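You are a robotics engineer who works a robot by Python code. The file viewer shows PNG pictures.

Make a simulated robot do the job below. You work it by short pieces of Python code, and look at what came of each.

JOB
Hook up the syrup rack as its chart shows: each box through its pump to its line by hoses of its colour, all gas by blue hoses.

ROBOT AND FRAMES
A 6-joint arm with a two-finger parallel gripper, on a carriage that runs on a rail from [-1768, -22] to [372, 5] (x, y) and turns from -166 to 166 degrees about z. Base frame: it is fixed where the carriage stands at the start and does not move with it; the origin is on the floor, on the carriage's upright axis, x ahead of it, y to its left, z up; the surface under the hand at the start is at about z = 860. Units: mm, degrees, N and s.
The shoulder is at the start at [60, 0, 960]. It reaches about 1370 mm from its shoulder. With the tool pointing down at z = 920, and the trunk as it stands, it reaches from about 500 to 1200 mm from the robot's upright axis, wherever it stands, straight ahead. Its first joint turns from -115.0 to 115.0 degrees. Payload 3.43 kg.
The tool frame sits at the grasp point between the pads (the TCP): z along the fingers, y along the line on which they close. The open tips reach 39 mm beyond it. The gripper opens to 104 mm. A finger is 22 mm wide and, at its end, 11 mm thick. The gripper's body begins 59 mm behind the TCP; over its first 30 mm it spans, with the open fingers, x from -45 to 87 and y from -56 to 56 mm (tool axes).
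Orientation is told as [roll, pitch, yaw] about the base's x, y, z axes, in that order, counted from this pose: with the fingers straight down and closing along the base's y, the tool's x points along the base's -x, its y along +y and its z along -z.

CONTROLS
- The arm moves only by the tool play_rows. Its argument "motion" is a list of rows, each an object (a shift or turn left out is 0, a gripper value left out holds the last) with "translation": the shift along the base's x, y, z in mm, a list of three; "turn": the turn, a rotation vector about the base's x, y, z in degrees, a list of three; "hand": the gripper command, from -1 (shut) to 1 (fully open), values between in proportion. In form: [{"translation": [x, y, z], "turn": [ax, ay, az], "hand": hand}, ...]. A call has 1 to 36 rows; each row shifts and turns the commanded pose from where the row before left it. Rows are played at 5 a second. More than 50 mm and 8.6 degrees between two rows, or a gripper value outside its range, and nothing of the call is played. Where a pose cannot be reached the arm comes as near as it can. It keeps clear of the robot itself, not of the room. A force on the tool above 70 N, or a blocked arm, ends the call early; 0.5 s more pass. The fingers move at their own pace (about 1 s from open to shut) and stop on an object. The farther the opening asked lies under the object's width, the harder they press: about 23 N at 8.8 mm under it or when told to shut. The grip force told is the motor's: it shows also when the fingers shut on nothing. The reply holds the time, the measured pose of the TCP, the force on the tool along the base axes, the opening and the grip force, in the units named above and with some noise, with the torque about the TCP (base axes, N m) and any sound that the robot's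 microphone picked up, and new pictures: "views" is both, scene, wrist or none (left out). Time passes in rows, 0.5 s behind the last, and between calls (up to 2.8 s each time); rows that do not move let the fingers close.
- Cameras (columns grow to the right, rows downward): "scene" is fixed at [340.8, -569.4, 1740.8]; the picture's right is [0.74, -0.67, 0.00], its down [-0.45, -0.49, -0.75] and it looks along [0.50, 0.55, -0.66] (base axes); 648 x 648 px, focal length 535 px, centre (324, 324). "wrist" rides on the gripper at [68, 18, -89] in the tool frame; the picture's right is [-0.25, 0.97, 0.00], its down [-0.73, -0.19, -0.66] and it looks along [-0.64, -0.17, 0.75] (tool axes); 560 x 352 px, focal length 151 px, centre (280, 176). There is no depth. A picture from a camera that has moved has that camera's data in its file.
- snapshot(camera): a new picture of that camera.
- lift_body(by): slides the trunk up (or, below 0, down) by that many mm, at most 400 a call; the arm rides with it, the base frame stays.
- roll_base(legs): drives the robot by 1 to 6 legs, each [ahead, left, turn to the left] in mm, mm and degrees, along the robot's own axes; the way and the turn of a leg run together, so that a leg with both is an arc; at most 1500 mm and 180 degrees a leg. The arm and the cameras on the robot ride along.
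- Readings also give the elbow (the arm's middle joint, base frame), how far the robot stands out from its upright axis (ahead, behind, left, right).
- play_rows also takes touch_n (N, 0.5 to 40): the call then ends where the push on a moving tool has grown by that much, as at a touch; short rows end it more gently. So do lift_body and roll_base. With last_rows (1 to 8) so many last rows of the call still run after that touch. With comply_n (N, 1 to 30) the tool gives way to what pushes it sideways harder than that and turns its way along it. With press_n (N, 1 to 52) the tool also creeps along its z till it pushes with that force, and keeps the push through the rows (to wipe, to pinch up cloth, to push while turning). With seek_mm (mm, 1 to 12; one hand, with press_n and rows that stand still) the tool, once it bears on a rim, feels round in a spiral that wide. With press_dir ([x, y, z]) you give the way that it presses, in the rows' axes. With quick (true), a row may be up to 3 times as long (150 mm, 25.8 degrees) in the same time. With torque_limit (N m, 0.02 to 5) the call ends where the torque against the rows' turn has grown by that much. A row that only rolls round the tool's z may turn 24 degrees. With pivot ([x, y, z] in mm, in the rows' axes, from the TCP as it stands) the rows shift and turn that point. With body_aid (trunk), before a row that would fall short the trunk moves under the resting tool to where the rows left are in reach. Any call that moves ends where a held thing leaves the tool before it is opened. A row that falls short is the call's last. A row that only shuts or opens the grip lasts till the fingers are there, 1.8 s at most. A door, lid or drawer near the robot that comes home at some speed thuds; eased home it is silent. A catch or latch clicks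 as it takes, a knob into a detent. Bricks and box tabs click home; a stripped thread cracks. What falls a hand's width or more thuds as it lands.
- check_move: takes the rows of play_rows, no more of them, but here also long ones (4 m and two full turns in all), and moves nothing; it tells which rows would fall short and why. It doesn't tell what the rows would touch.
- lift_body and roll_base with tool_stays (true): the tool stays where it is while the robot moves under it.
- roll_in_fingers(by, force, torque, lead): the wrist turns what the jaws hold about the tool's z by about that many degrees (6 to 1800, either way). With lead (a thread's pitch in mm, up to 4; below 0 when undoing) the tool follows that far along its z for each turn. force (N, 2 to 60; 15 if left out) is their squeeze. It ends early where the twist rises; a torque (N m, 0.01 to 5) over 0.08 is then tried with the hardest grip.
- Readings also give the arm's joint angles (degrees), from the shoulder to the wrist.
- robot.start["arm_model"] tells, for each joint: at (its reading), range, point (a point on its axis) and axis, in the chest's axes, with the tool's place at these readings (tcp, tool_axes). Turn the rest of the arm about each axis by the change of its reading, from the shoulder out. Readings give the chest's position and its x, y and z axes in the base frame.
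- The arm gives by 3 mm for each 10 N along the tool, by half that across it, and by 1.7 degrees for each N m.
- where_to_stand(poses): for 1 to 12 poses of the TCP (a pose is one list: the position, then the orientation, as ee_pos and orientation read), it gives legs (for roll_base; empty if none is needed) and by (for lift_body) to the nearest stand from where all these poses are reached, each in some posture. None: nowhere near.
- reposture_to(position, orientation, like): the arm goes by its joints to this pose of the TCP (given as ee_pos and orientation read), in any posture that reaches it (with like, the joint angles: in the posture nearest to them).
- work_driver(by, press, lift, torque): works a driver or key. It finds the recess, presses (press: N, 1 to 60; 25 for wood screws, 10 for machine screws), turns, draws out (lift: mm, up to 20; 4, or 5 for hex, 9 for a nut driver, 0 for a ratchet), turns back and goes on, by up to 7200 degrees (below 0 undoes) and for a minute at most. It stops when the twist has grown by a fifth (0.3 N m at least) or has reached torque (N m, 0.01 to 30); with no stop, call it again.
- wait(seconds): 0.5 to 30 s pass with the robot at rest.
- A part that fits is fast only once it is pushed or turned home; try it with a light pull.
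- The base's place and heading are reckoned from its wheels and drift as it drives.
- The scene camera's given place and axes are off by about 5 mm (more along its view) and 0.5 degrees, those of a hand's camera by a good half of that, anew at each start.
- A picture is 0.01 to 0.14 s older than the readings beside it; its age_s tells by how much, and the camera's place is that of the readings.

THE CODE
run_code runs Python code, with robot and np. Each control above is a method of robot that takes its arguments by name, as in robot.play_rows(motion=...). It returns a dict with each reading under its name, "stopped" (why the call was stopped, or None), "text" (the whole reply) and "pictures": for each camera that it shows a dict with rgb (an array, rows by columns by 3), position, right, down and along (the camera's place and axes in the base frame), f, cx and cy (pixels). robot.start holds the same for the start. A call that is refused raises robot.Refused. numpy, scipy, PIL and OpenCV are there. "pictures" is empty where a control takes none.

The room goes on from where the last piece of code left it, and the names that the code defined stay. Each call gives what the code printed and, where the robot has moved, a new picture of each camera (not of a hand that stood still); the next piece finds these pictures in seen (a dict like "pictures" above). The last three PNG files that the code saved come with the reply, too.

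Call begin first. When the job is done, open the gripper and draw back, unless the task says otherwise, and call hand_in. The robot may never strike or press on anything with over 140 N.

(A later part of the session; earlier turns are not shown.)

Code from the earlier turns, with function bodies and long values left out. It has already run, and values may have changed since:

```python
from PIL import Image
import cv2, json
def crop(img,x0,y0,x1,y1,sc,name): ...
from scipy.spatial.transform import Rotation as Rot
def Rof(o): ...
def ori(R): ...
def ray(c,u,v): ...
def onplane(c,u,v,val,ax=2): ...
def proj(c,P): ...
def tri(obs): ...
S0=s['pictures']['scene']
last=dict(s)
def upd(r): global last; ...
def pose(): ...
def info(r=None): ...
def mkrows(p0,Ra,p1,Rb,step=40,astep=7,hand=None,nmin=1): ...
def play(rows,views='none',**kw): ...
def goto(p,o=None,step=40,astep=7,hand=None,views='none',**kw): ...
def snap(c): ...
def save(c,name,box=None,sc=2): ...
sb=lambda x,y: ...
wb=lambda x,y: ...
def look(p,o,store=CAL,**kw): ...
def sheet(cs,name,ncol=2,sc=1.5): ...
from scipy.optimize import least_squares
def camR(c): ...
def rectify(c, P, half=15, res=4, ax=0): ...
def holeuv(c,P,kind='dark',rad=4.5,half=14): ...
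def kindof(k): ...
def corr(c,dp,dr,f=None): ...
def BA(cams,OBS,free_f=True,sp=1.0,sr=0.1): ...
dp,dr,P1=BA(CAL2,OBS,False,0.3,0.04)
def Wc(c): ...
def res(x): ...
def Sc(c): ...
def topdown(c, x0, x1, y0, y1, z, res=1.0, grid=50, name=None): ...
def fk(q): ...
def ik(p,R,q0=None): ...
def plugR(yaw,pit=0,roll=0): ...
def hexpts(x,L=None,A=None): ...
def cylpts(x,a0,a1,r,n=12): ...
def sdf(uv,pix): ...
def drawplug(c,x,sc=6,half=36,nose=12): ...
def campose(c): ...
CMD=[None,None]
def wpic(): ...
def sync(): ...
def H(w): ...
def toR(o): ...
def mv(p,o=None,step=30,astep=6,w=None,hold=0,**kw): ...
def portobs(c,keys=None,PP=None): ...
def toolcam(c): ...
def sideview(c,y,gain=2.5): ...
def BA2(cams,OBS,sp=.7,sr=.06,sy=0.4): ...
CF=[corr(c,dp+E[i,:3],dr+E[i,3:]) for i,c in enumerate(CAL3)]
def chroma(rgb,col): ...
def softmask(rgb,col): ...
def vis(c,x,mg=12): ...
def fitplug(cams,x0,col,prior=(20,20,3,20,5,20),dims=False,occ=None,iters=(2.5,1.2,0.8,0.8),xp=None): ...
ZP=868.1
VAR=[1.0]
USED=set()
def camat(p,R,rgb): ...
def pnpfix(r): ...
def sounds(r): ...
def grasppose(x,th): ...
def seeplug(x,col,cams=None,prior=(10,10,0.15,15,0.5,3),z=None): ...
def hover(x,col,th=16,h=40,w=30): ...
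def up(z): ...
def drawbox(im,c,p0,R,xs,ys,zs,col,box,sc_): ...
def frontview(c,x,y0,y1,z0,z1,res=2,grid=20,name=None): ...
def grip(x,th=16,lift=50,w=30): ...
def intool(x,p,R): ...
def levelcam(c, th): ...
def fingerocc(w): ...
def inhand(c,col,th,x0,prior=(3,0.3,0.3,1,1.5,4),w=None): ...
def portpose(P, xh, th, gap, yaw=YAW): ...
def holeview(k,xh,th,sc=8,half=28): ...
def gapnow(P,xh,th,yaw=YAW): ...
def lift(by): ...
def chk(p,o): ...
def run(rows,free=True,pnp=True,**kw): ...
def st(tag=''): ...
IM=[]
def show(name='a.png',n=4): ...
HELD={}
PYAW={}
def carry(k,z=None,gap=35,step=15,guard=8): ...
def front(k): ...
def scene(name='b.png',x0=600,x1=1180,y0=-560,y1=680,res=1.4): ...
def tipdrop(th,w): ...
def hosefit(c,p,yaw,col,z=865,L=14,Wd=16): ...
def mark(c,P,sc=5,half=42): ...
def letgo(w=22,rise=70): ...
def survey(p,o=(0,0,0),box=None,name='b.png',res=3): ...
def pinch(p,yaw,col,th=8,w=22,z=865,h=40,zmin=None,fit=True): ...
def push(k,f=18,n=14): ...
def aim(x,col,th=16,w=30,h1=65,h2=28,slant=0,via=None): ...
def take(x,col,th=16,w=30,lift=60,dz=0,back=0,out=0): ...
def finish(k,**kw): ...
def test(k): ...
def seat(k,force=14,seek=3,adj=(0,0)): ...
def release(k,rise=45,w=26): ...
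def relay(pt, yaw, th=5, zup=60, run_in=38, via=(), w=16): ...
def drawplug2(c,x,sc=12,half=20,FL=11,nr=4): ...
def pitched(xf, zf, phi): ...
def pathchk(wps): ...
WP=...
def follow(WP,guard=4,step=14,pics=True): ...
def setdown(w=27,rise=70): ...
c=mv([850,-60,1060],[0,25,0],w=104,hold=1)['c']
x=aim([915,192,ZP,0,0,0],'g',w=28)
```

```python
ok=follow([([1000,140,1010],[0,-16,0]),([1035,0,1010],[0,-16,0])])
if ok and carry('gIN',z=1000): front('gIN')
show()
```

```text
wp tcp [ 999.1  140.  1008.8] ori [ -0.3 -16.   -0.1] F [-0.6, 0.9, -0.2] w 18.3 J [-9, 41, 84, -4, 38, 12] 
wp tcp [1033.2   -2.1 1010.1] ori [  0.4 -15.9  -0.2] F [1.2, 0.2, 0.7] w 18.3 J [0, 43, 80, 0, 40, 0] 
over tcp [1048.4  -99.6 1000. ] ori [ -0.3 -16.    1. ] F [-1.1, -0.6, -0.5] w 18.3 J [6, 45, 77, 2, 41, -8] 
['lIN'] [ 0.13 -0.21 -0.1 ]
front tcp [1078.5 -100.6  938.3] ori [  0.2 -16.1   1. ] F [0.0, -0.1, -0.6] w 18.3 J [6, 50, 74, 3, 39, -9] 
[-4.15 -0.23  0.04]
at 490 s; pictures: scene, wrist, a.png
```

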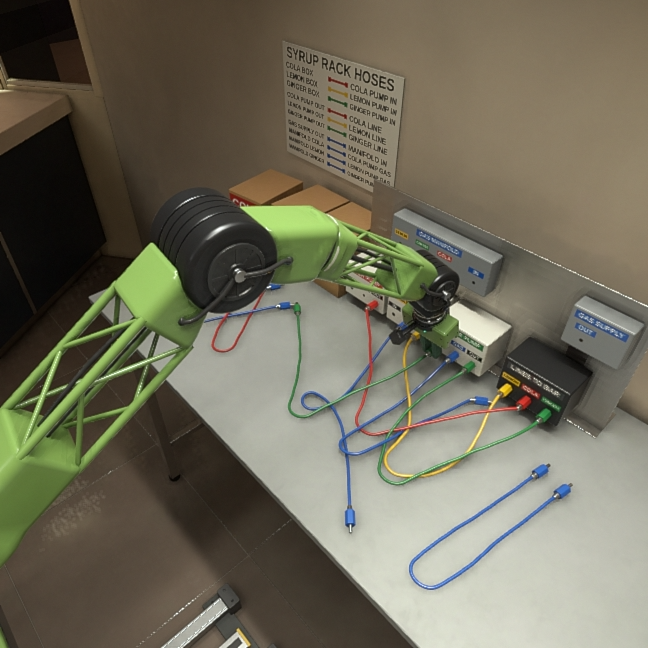

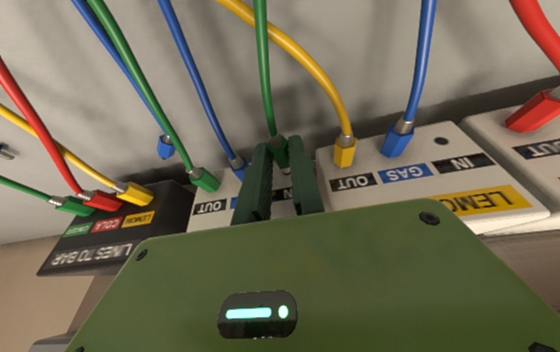

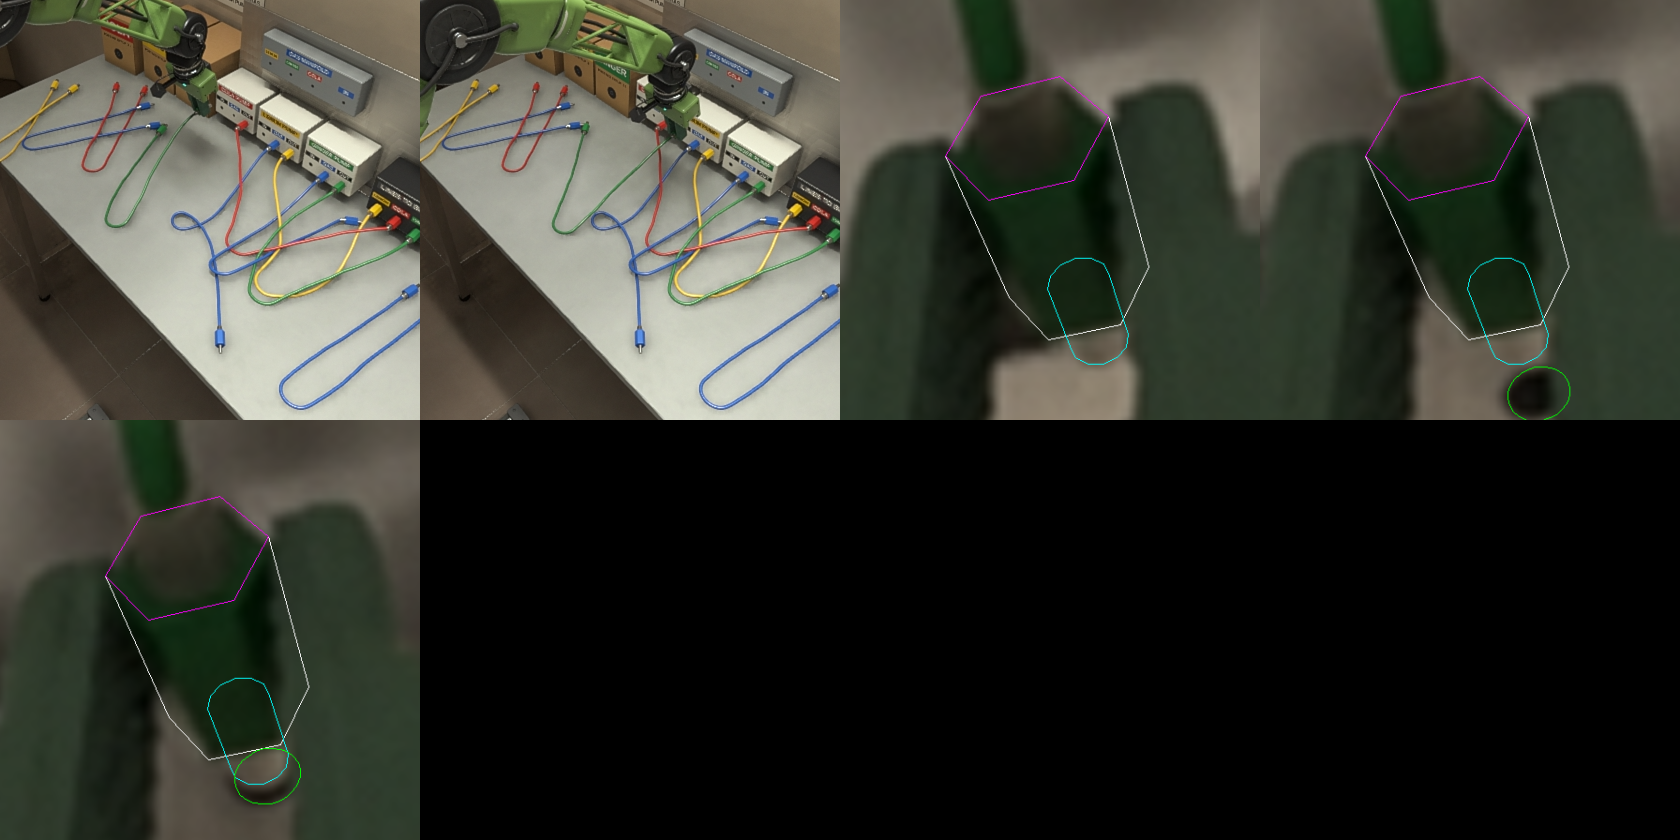

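```python
BX=[]
if finish('gIN'):
    mv([1020,50,1030],[0,-16,0],w=104)
    for p,o in [([1040,200,975],[0,-28,0]),([1030,300,975],[0,-30,0]),([1020,330,965],[0,-30,25]),([1000,330,1030],[0,-15,20])]:
        BX.append(mv(p,o,hold=1)['c']);st();print(last['ports'])
    c=survey([980,280,1070],(0,10,0),box=(760,1135,50,620))
    sheet(BX,'c.png')
show()
```

```text
['heard: snap']
STOPPED stopped in row 5: it sank and bears again, or is held from two sides; the commanded pose is now the measured one
seat gIN [12.04 -0.48  0.87] snap True ['mean force: [-5.63, 0.5, 0.5]', 'the tool went since the first touch: [9.9, 0.0, 1.3]']
 tcp [1095.8 -100.8  940.8] ori [  1.  -13.1   0.7] F [-3.0, 0.0, -0.6] w 18.3 J [6, 52, 68, 3, 46, -8] STOP
pull held True [11.5   0.37  0.76] push True [11.83 -0.52 -0.03]
clear tcp [1087.7  -99.7  985. ] ori [  0.2 -16.    0.6] F [-0.6, 0.2, -1.1] w 26.0 J [5, 48, 70, 2, 44, -8] 
 tcp [1039.8  199.3  974.5] ori [  0.2 -27.9   0. ] F [1.1, 0.0, -0.3] w 104.0 J [-12, 44, 84, -14, 24, 24] 
['cGAS', 'cIN', 'lIN']
 tcp [1030.8  301.2  974.5] ori [ -0.2 -30.    0.1] F [0.1, -0.2, 0.0] w 104.0 J [-19, 45, 82, -23, 25, 38] 
['cGAS']
 tcp [1018.4  330.3  963.9] ori [  0.1 -30.2  24.9] F [-0.1, 0.4, 0.5] w 104.0 J [-18, 45, 84, 9, 20, -15] 
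['cGAS', 'cIN']
 tcp [1000.   330.3 1030.5] ori [ -0.2 -15.1  20.1] F [-0.3, -0.5, -0.1] w 104.0 J [-19, 44, 74, 0, 45, 0] 
[]
at 510 s; pictures: scene, wrist, b.png, c.png, a.png
```

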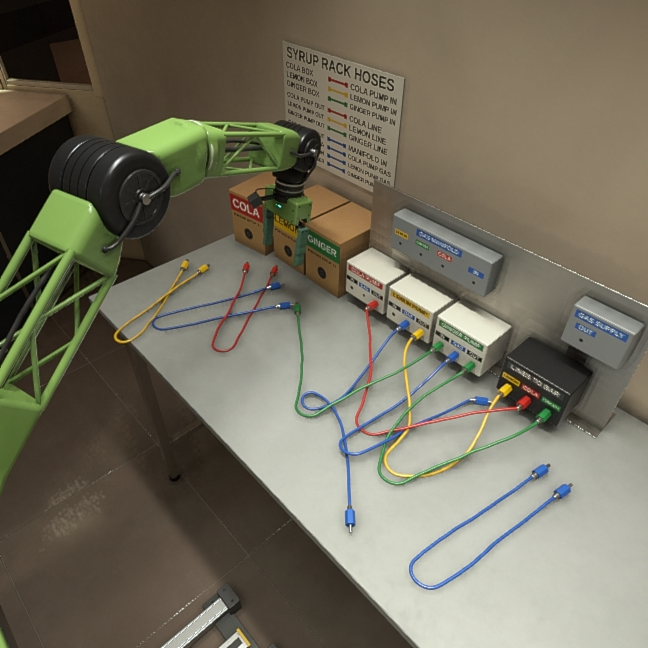

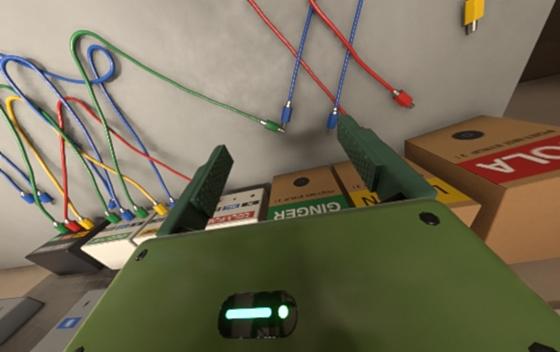

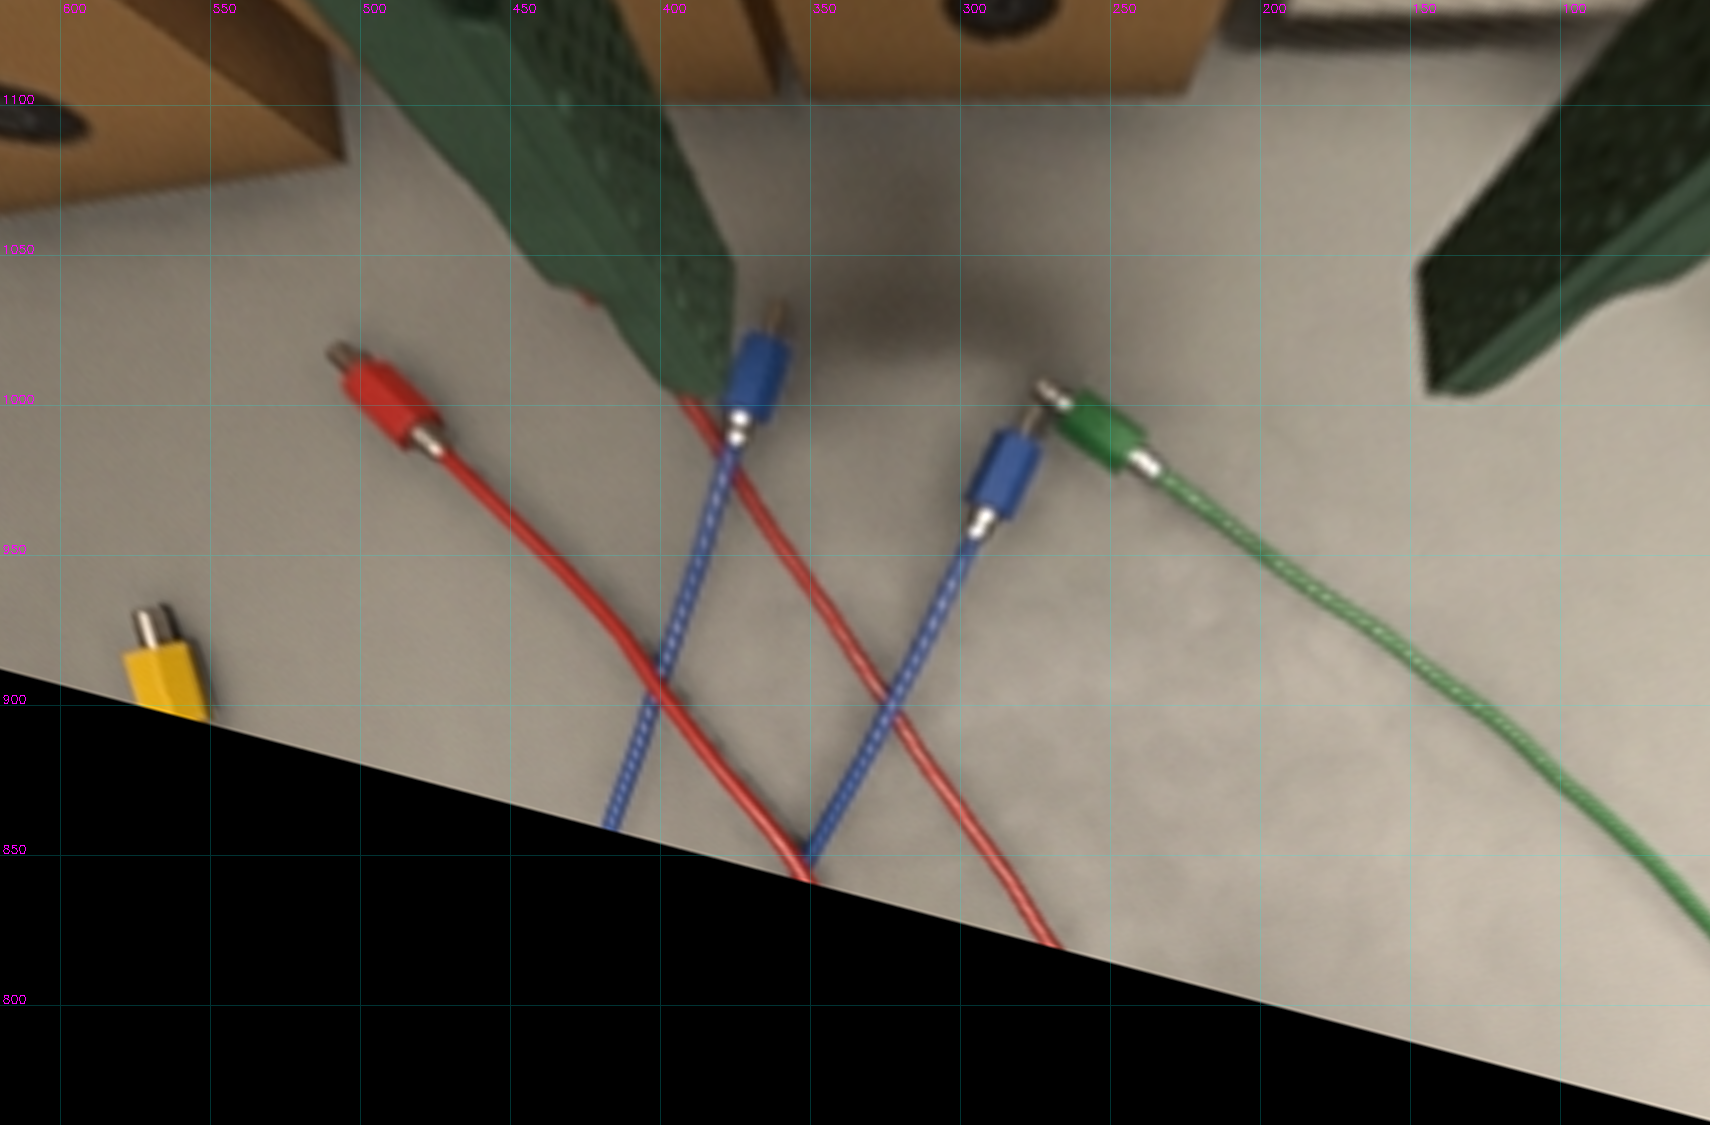

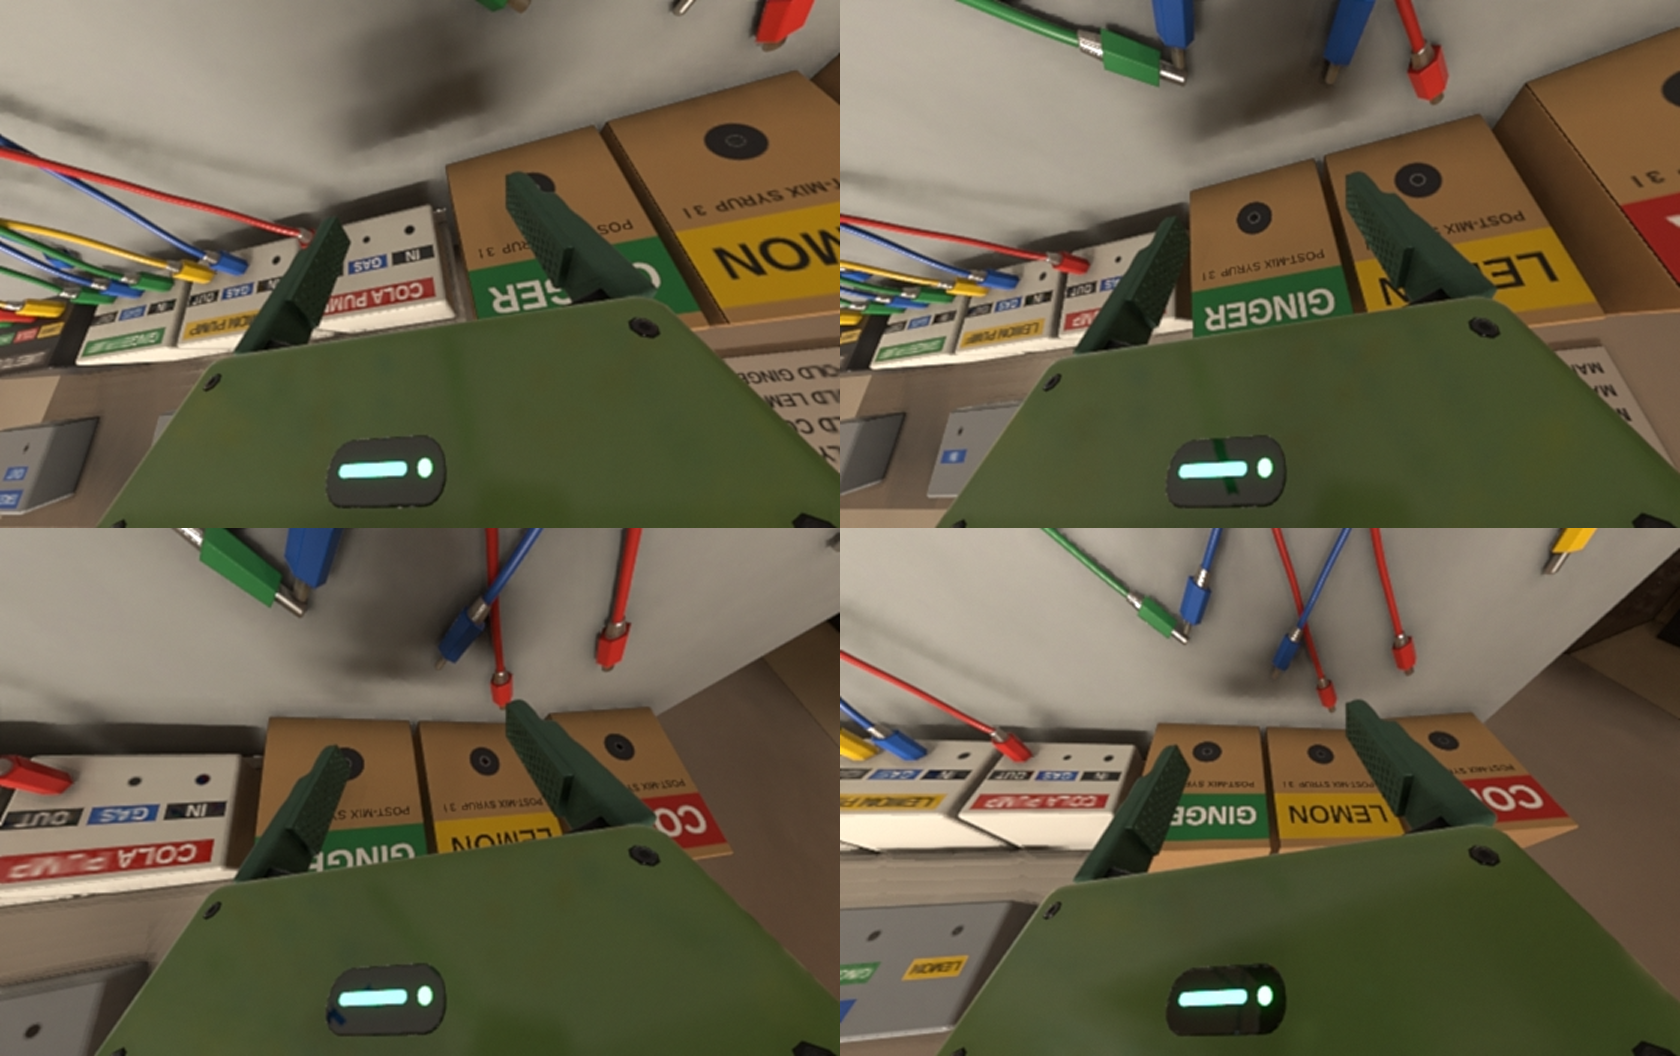

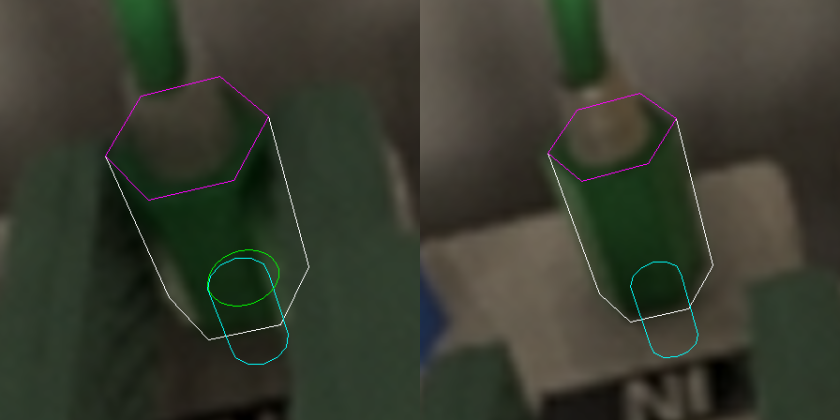

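```python
def discuv(c,P,yaw=0,half=26):
    res=3;g=np.arange(-half,half+1e-6,1/res);A,B=np.meshgrid(g,g);n=plugR(yaw)[:,1]
    Q=P-A[...,None]*n-B[...,None]*np.array([0,0,1.])
    uv=proj(c,Q).astype(np.float32)-.5
    im=cv2.remap(c['rgb'],uv[...,0],uv[...,1],cv2.INTER_CUBIC).astype(np.float32)
    G=im[...,0]-im[...,2]
    gg=np.arange(-19,19.01,1/res);a,b=np.meshgrid(gg,gg);T=(1/(1+np.exp(-(np.hypot(a,b)-15.5)/0.8))).astype(np.float32)
    M=cv2.matchTemplate(G,T,cv2.TM_CCOEFF_NORMED);j,i=np.unravel_index(M.argmax(),M.shape)
    if not(0<i<M.shape[1]-1 and 0<j<M.shape[0]-1): return None,0
    dx=0.5*(M[j,i-1]-M[j,i+1])/(M[j,i-1]-2*M[j,i]+M[j,i+1]);dy=0.5*(M[j-1,i]-M[j+1,i])/(M[j-1,i]-2*M[j,i]+M[j+1,i])
    h=(T.shape[0]-1)/2
    return proj(c,P-(g[0]+(i+dx+h)/res)*n-np.array([0,0,g[0]+(j+dy+h)/res])),M[j,i]
BP=dict(Bg=np.array([1103.,286,910]),Bl=np.array([1102.,423,910]),Bc=np.array([1071.,568,910]));BY=dict(Bg=0.7,Bl=0.7,Bc=9.)
views=BX+[last['c'],Sc(S0)]+CF
for it in range(2):
  for k in BP:
    ob=[]
    for c in views:
        if (BP[k]-c['position'])@c['along']<30 or (c['f']<200 and np.linalg.norm(BP[k]-c['position'])>450): continue
        uv,q=discuv(c,BP[k],BY[k])
        if uv is not None and q>0.95: ob.append((c,*uv))
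    if len(ob)>1:
        P,e=tri(ob);BP[k]=P
        if it: print(k,len(ob),P,e)
ims=[topdown(c,1030,1140,190,680,860.7,3.5,20) for c in (BX[0],BX[1],BX[2],BX[3])]
Image.fromarray(np.vstack(ims)).save('a.png')
```

```text
Bg 8 [1105.31  287.44  909.2 ] [array([ 0.2, -0. ]), array([ 0.1, -0.4]), array([-0.3,  0.1]), array([-0. , -0.2]), array([0.1, 0. ]), array([-0. ,  0.2]), array([ 0.2, -0.1]), array([-0.2,  0.1])]
Bl 3 [1103.43  425.16  909.85] [array([-0.3,  0.2]), array([-0.1,  0.2]), array([ 0.2, -0.2])]
Bc 3 [1074.12  571.45  909.76] [array([0. , 0.1]), array([ 0.7, -0.2]), array([-0.8,  0.5])]
at 510 s; pictures: a.png
```

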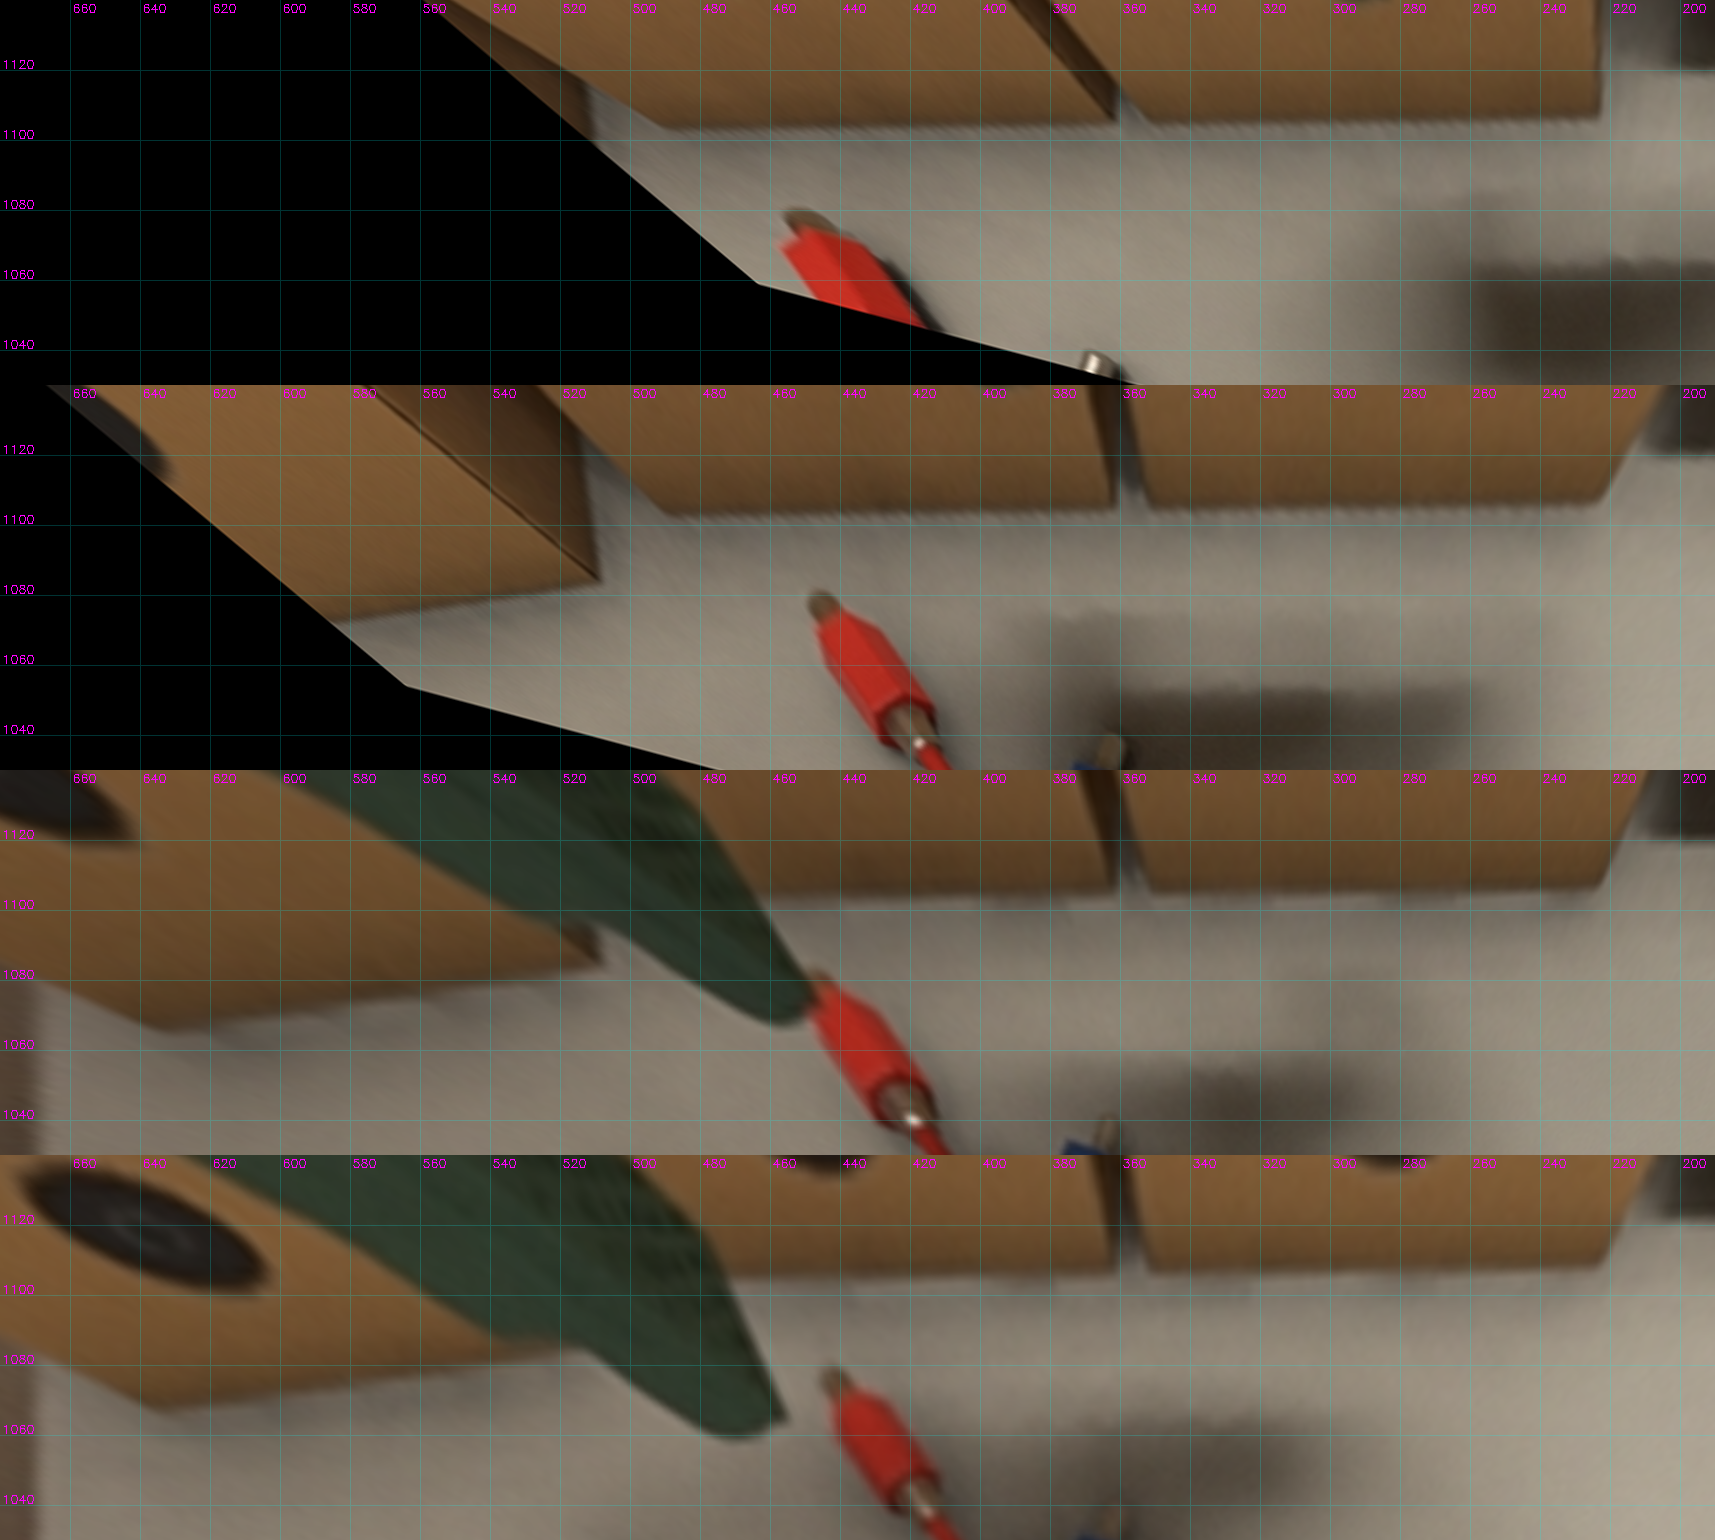

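```python
P1.update(Bg=np.array([1105.3,287.4,909.3]),Bl=np.array([1103.4,425.3,909.4]),Bc=np.array([1074.4,571.8,909.4]));PYAW.update(Bg=0.75,Bl=0.75,Bc=8.6)
def pnpfix(r):
    c=r['c'];ob=[]
    for k in P1:
        if k in USED or (P1[k]-c['position'])@c['along']<20 or np.linalg.norm(P1[k]-c['position'])>300: continue
        uv0=proj(c,P1[k])
        if not(6<uv0[0]<554 and 6<uv0[1]<346): continue
        if k[0]=='B':
            uv,q=discuv(c,P1[k],PYAW[k],24)
            if uv is not None and q>0.96: ob.append((k,uv,0.3));continue
        kd,rad=kindof(k);uv,q=holeuv(c,P1[k],kd,rad,12.5)
        if uv is not None and q>(0.92 if kd=='dark' else 0.78): ob.append((k,uv,0.15))
    r['ports']=[o[0] for o in ob]
    if not ob: return
    def res(x):
        cc=corr(camat(CMD[0]+x[:3],c['R'],None),np.zeros(3),x[3:])
        return np.r_[np.concatenate([(proj(cc,P1[k])-uv)/s_ for k,uv,s_ in ob]),x[:3]/np.sqrt(VAR[0]+0.25),x[3:]/0.05]
    o=least_squares(res,np.zeros(6),loss='soft_l1',f_scale=2)
    CMD[0]=CMD[0]+o.x[:3];VAR[0]*=0.6;r['pnp']=o.x[:3]
    r['c']=corr(camat(CMD[0],c['R'],c['rgb']),np.zeros(3),o.x[3:])
mv([985,245,1000],[0,-22,58],w=26)
x=aim([991,252,ZP,58,0,0],'g',th=22,w=26);ok=take(x,'g',th=22,w=26,lift=45)
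if ok and carry('Bg',z=932): front('Bg')
show()
```

```text
fit [990.54 251.77 868.07  54.41  -0.08   2.38] 0.144
fit [989.9  251.34 868.04  54.36  -0.05   0.56] 0.157
aim tcp [986.7 245.3 916.5] ori [  0.  -21.8  54.3] F [-0.5, -0.3, 0.2] w 25.6 J [-11, 46, 86, 27, 33, -64] 
down tcp [985.8 244.5 889.7] ori [  0.1 -21.9  54.2] F [0.4, 0.6, 0.1] w 25.6 J [-11, 48, 87, 29, 31, -66] 
nominal 8.0 -20.1 in hand [  6.9    0.16 -20.2    0.03  -0.07   1.65] 0.29 w 18.4
lift tcp [985.2 245.8 932.3] ori [  0.1 -21.9  54.3] F [0.5, 0.3, 0.2] w 18.4 J [-11, 45, 86, 26, 34, -63] 
over tcp [1036.4  285.1  934.1] ori [ -0.1 -22.4   0.7] F [-1.0, 0.4, -0.3] w 18.4 J [-17, 48, 79, -12, 31, 26] 
['cGAS', 'cIN', 'Bl'] [ 0.59 -0.67 -1.07]
front tcp [1066.8  287.4  929.6] ori [ -0.4 -21.7   1. ] F [-0.4, -0.1, -1.2] w 18.4 J [-17, 51, 73, -11, 34, 24] 
[-5.69  0.38 -0.11]
at 526 s; pictures: scene, wrist, a.png
```

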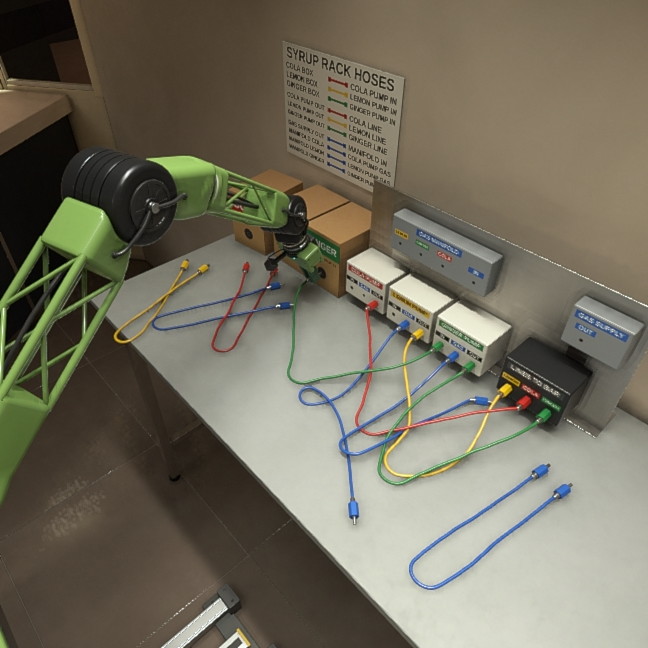

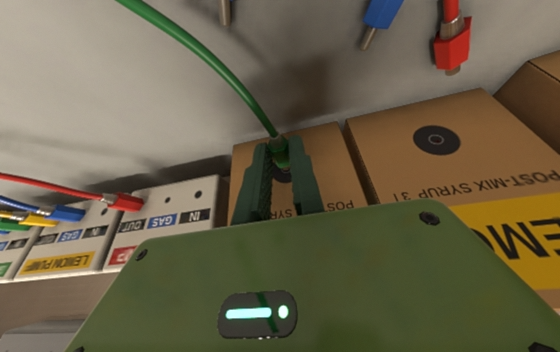

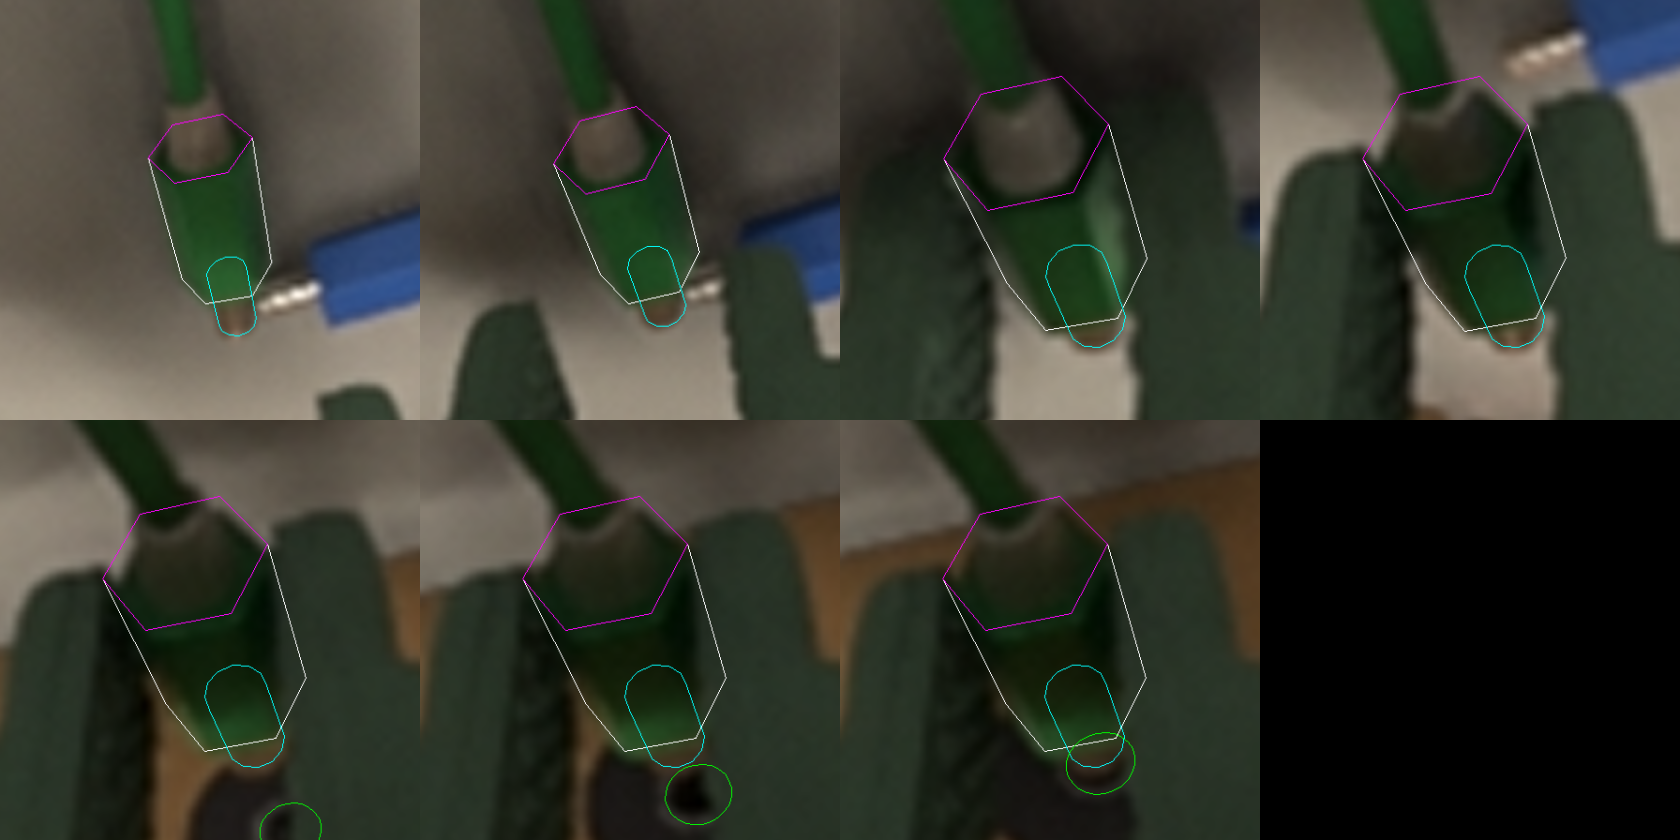

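```python
if finish('Bg',force=13):
    c=survey([980,280,1070],(0,10,0),box=(760,1135,50,620))
show()
```

```text
['heard: snap']
STOPPED stopped in row 5: it sank and bears again, or is held from two sides; the commanded pose is now the measured one
seat Bg [9.38 0.38 0.39] snap True ['mean force: [-5.61, -0.32, 0.45]', 'the tool went since the first touch: [9.9, 0.0, 1.5]']
 tcp [1082.9  287.6  931.7] ori [ -0.3 -18.8   0.8] F [-2.6, -0.3, 1.4] w 18.4 J [-16, 53, 68, -8, 40, 21] STOP
at 531 s; pictures: scene, wrist, a.png
```

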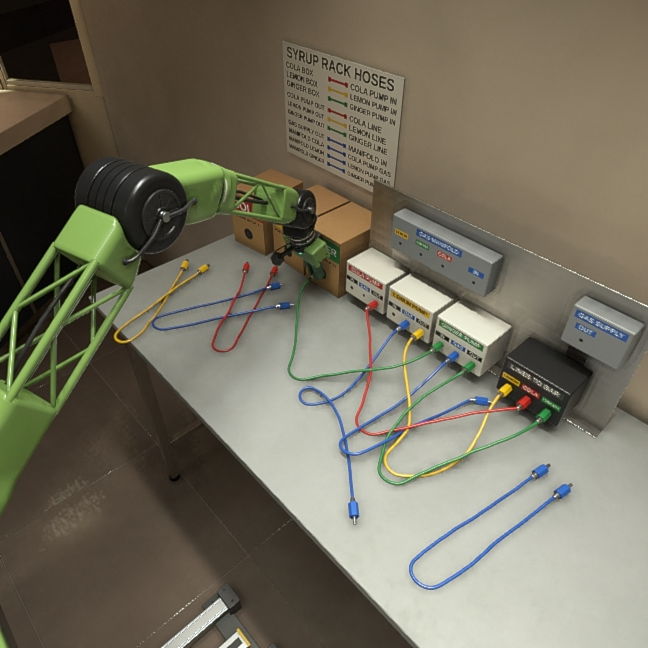

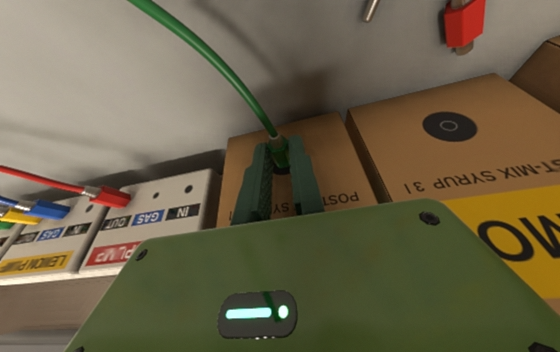

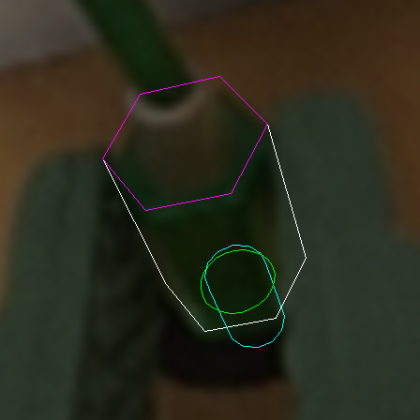

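```python
push('Bg',f=14,n=10)
test('Bg');release('Bg')
c=mv([1050,230,990],[0,-16,70],w=104,hold=1)['c'];save(c,'c.png',sc=2.5)
c=survey([980,280,1070],(0,10,0),box=(760,1135,50,620))
show()
```

```text
push tcp [1083.8  287.9  932.4] ori [ -0.2 -18.6   0.8] F [-4.5, 0.8, 0.1] w 18.4 J [-16, 53, 68, -8, 41, 21] STOP
[10.12  0.71  1.  ]
pull held True [10.2   0.34  0.9 ] push True [10.26  0.27  0.88]
clear tcp [1075.2  286.   976.6] ori [  0.2 -21.7   0.7] F [-0.2, -0.2, -0.4] w 25.9 J [-16, 49, 70, -9, 39, 22]
at 545 s; pictures: scene, wrist, c.png, b.png, a.png
```

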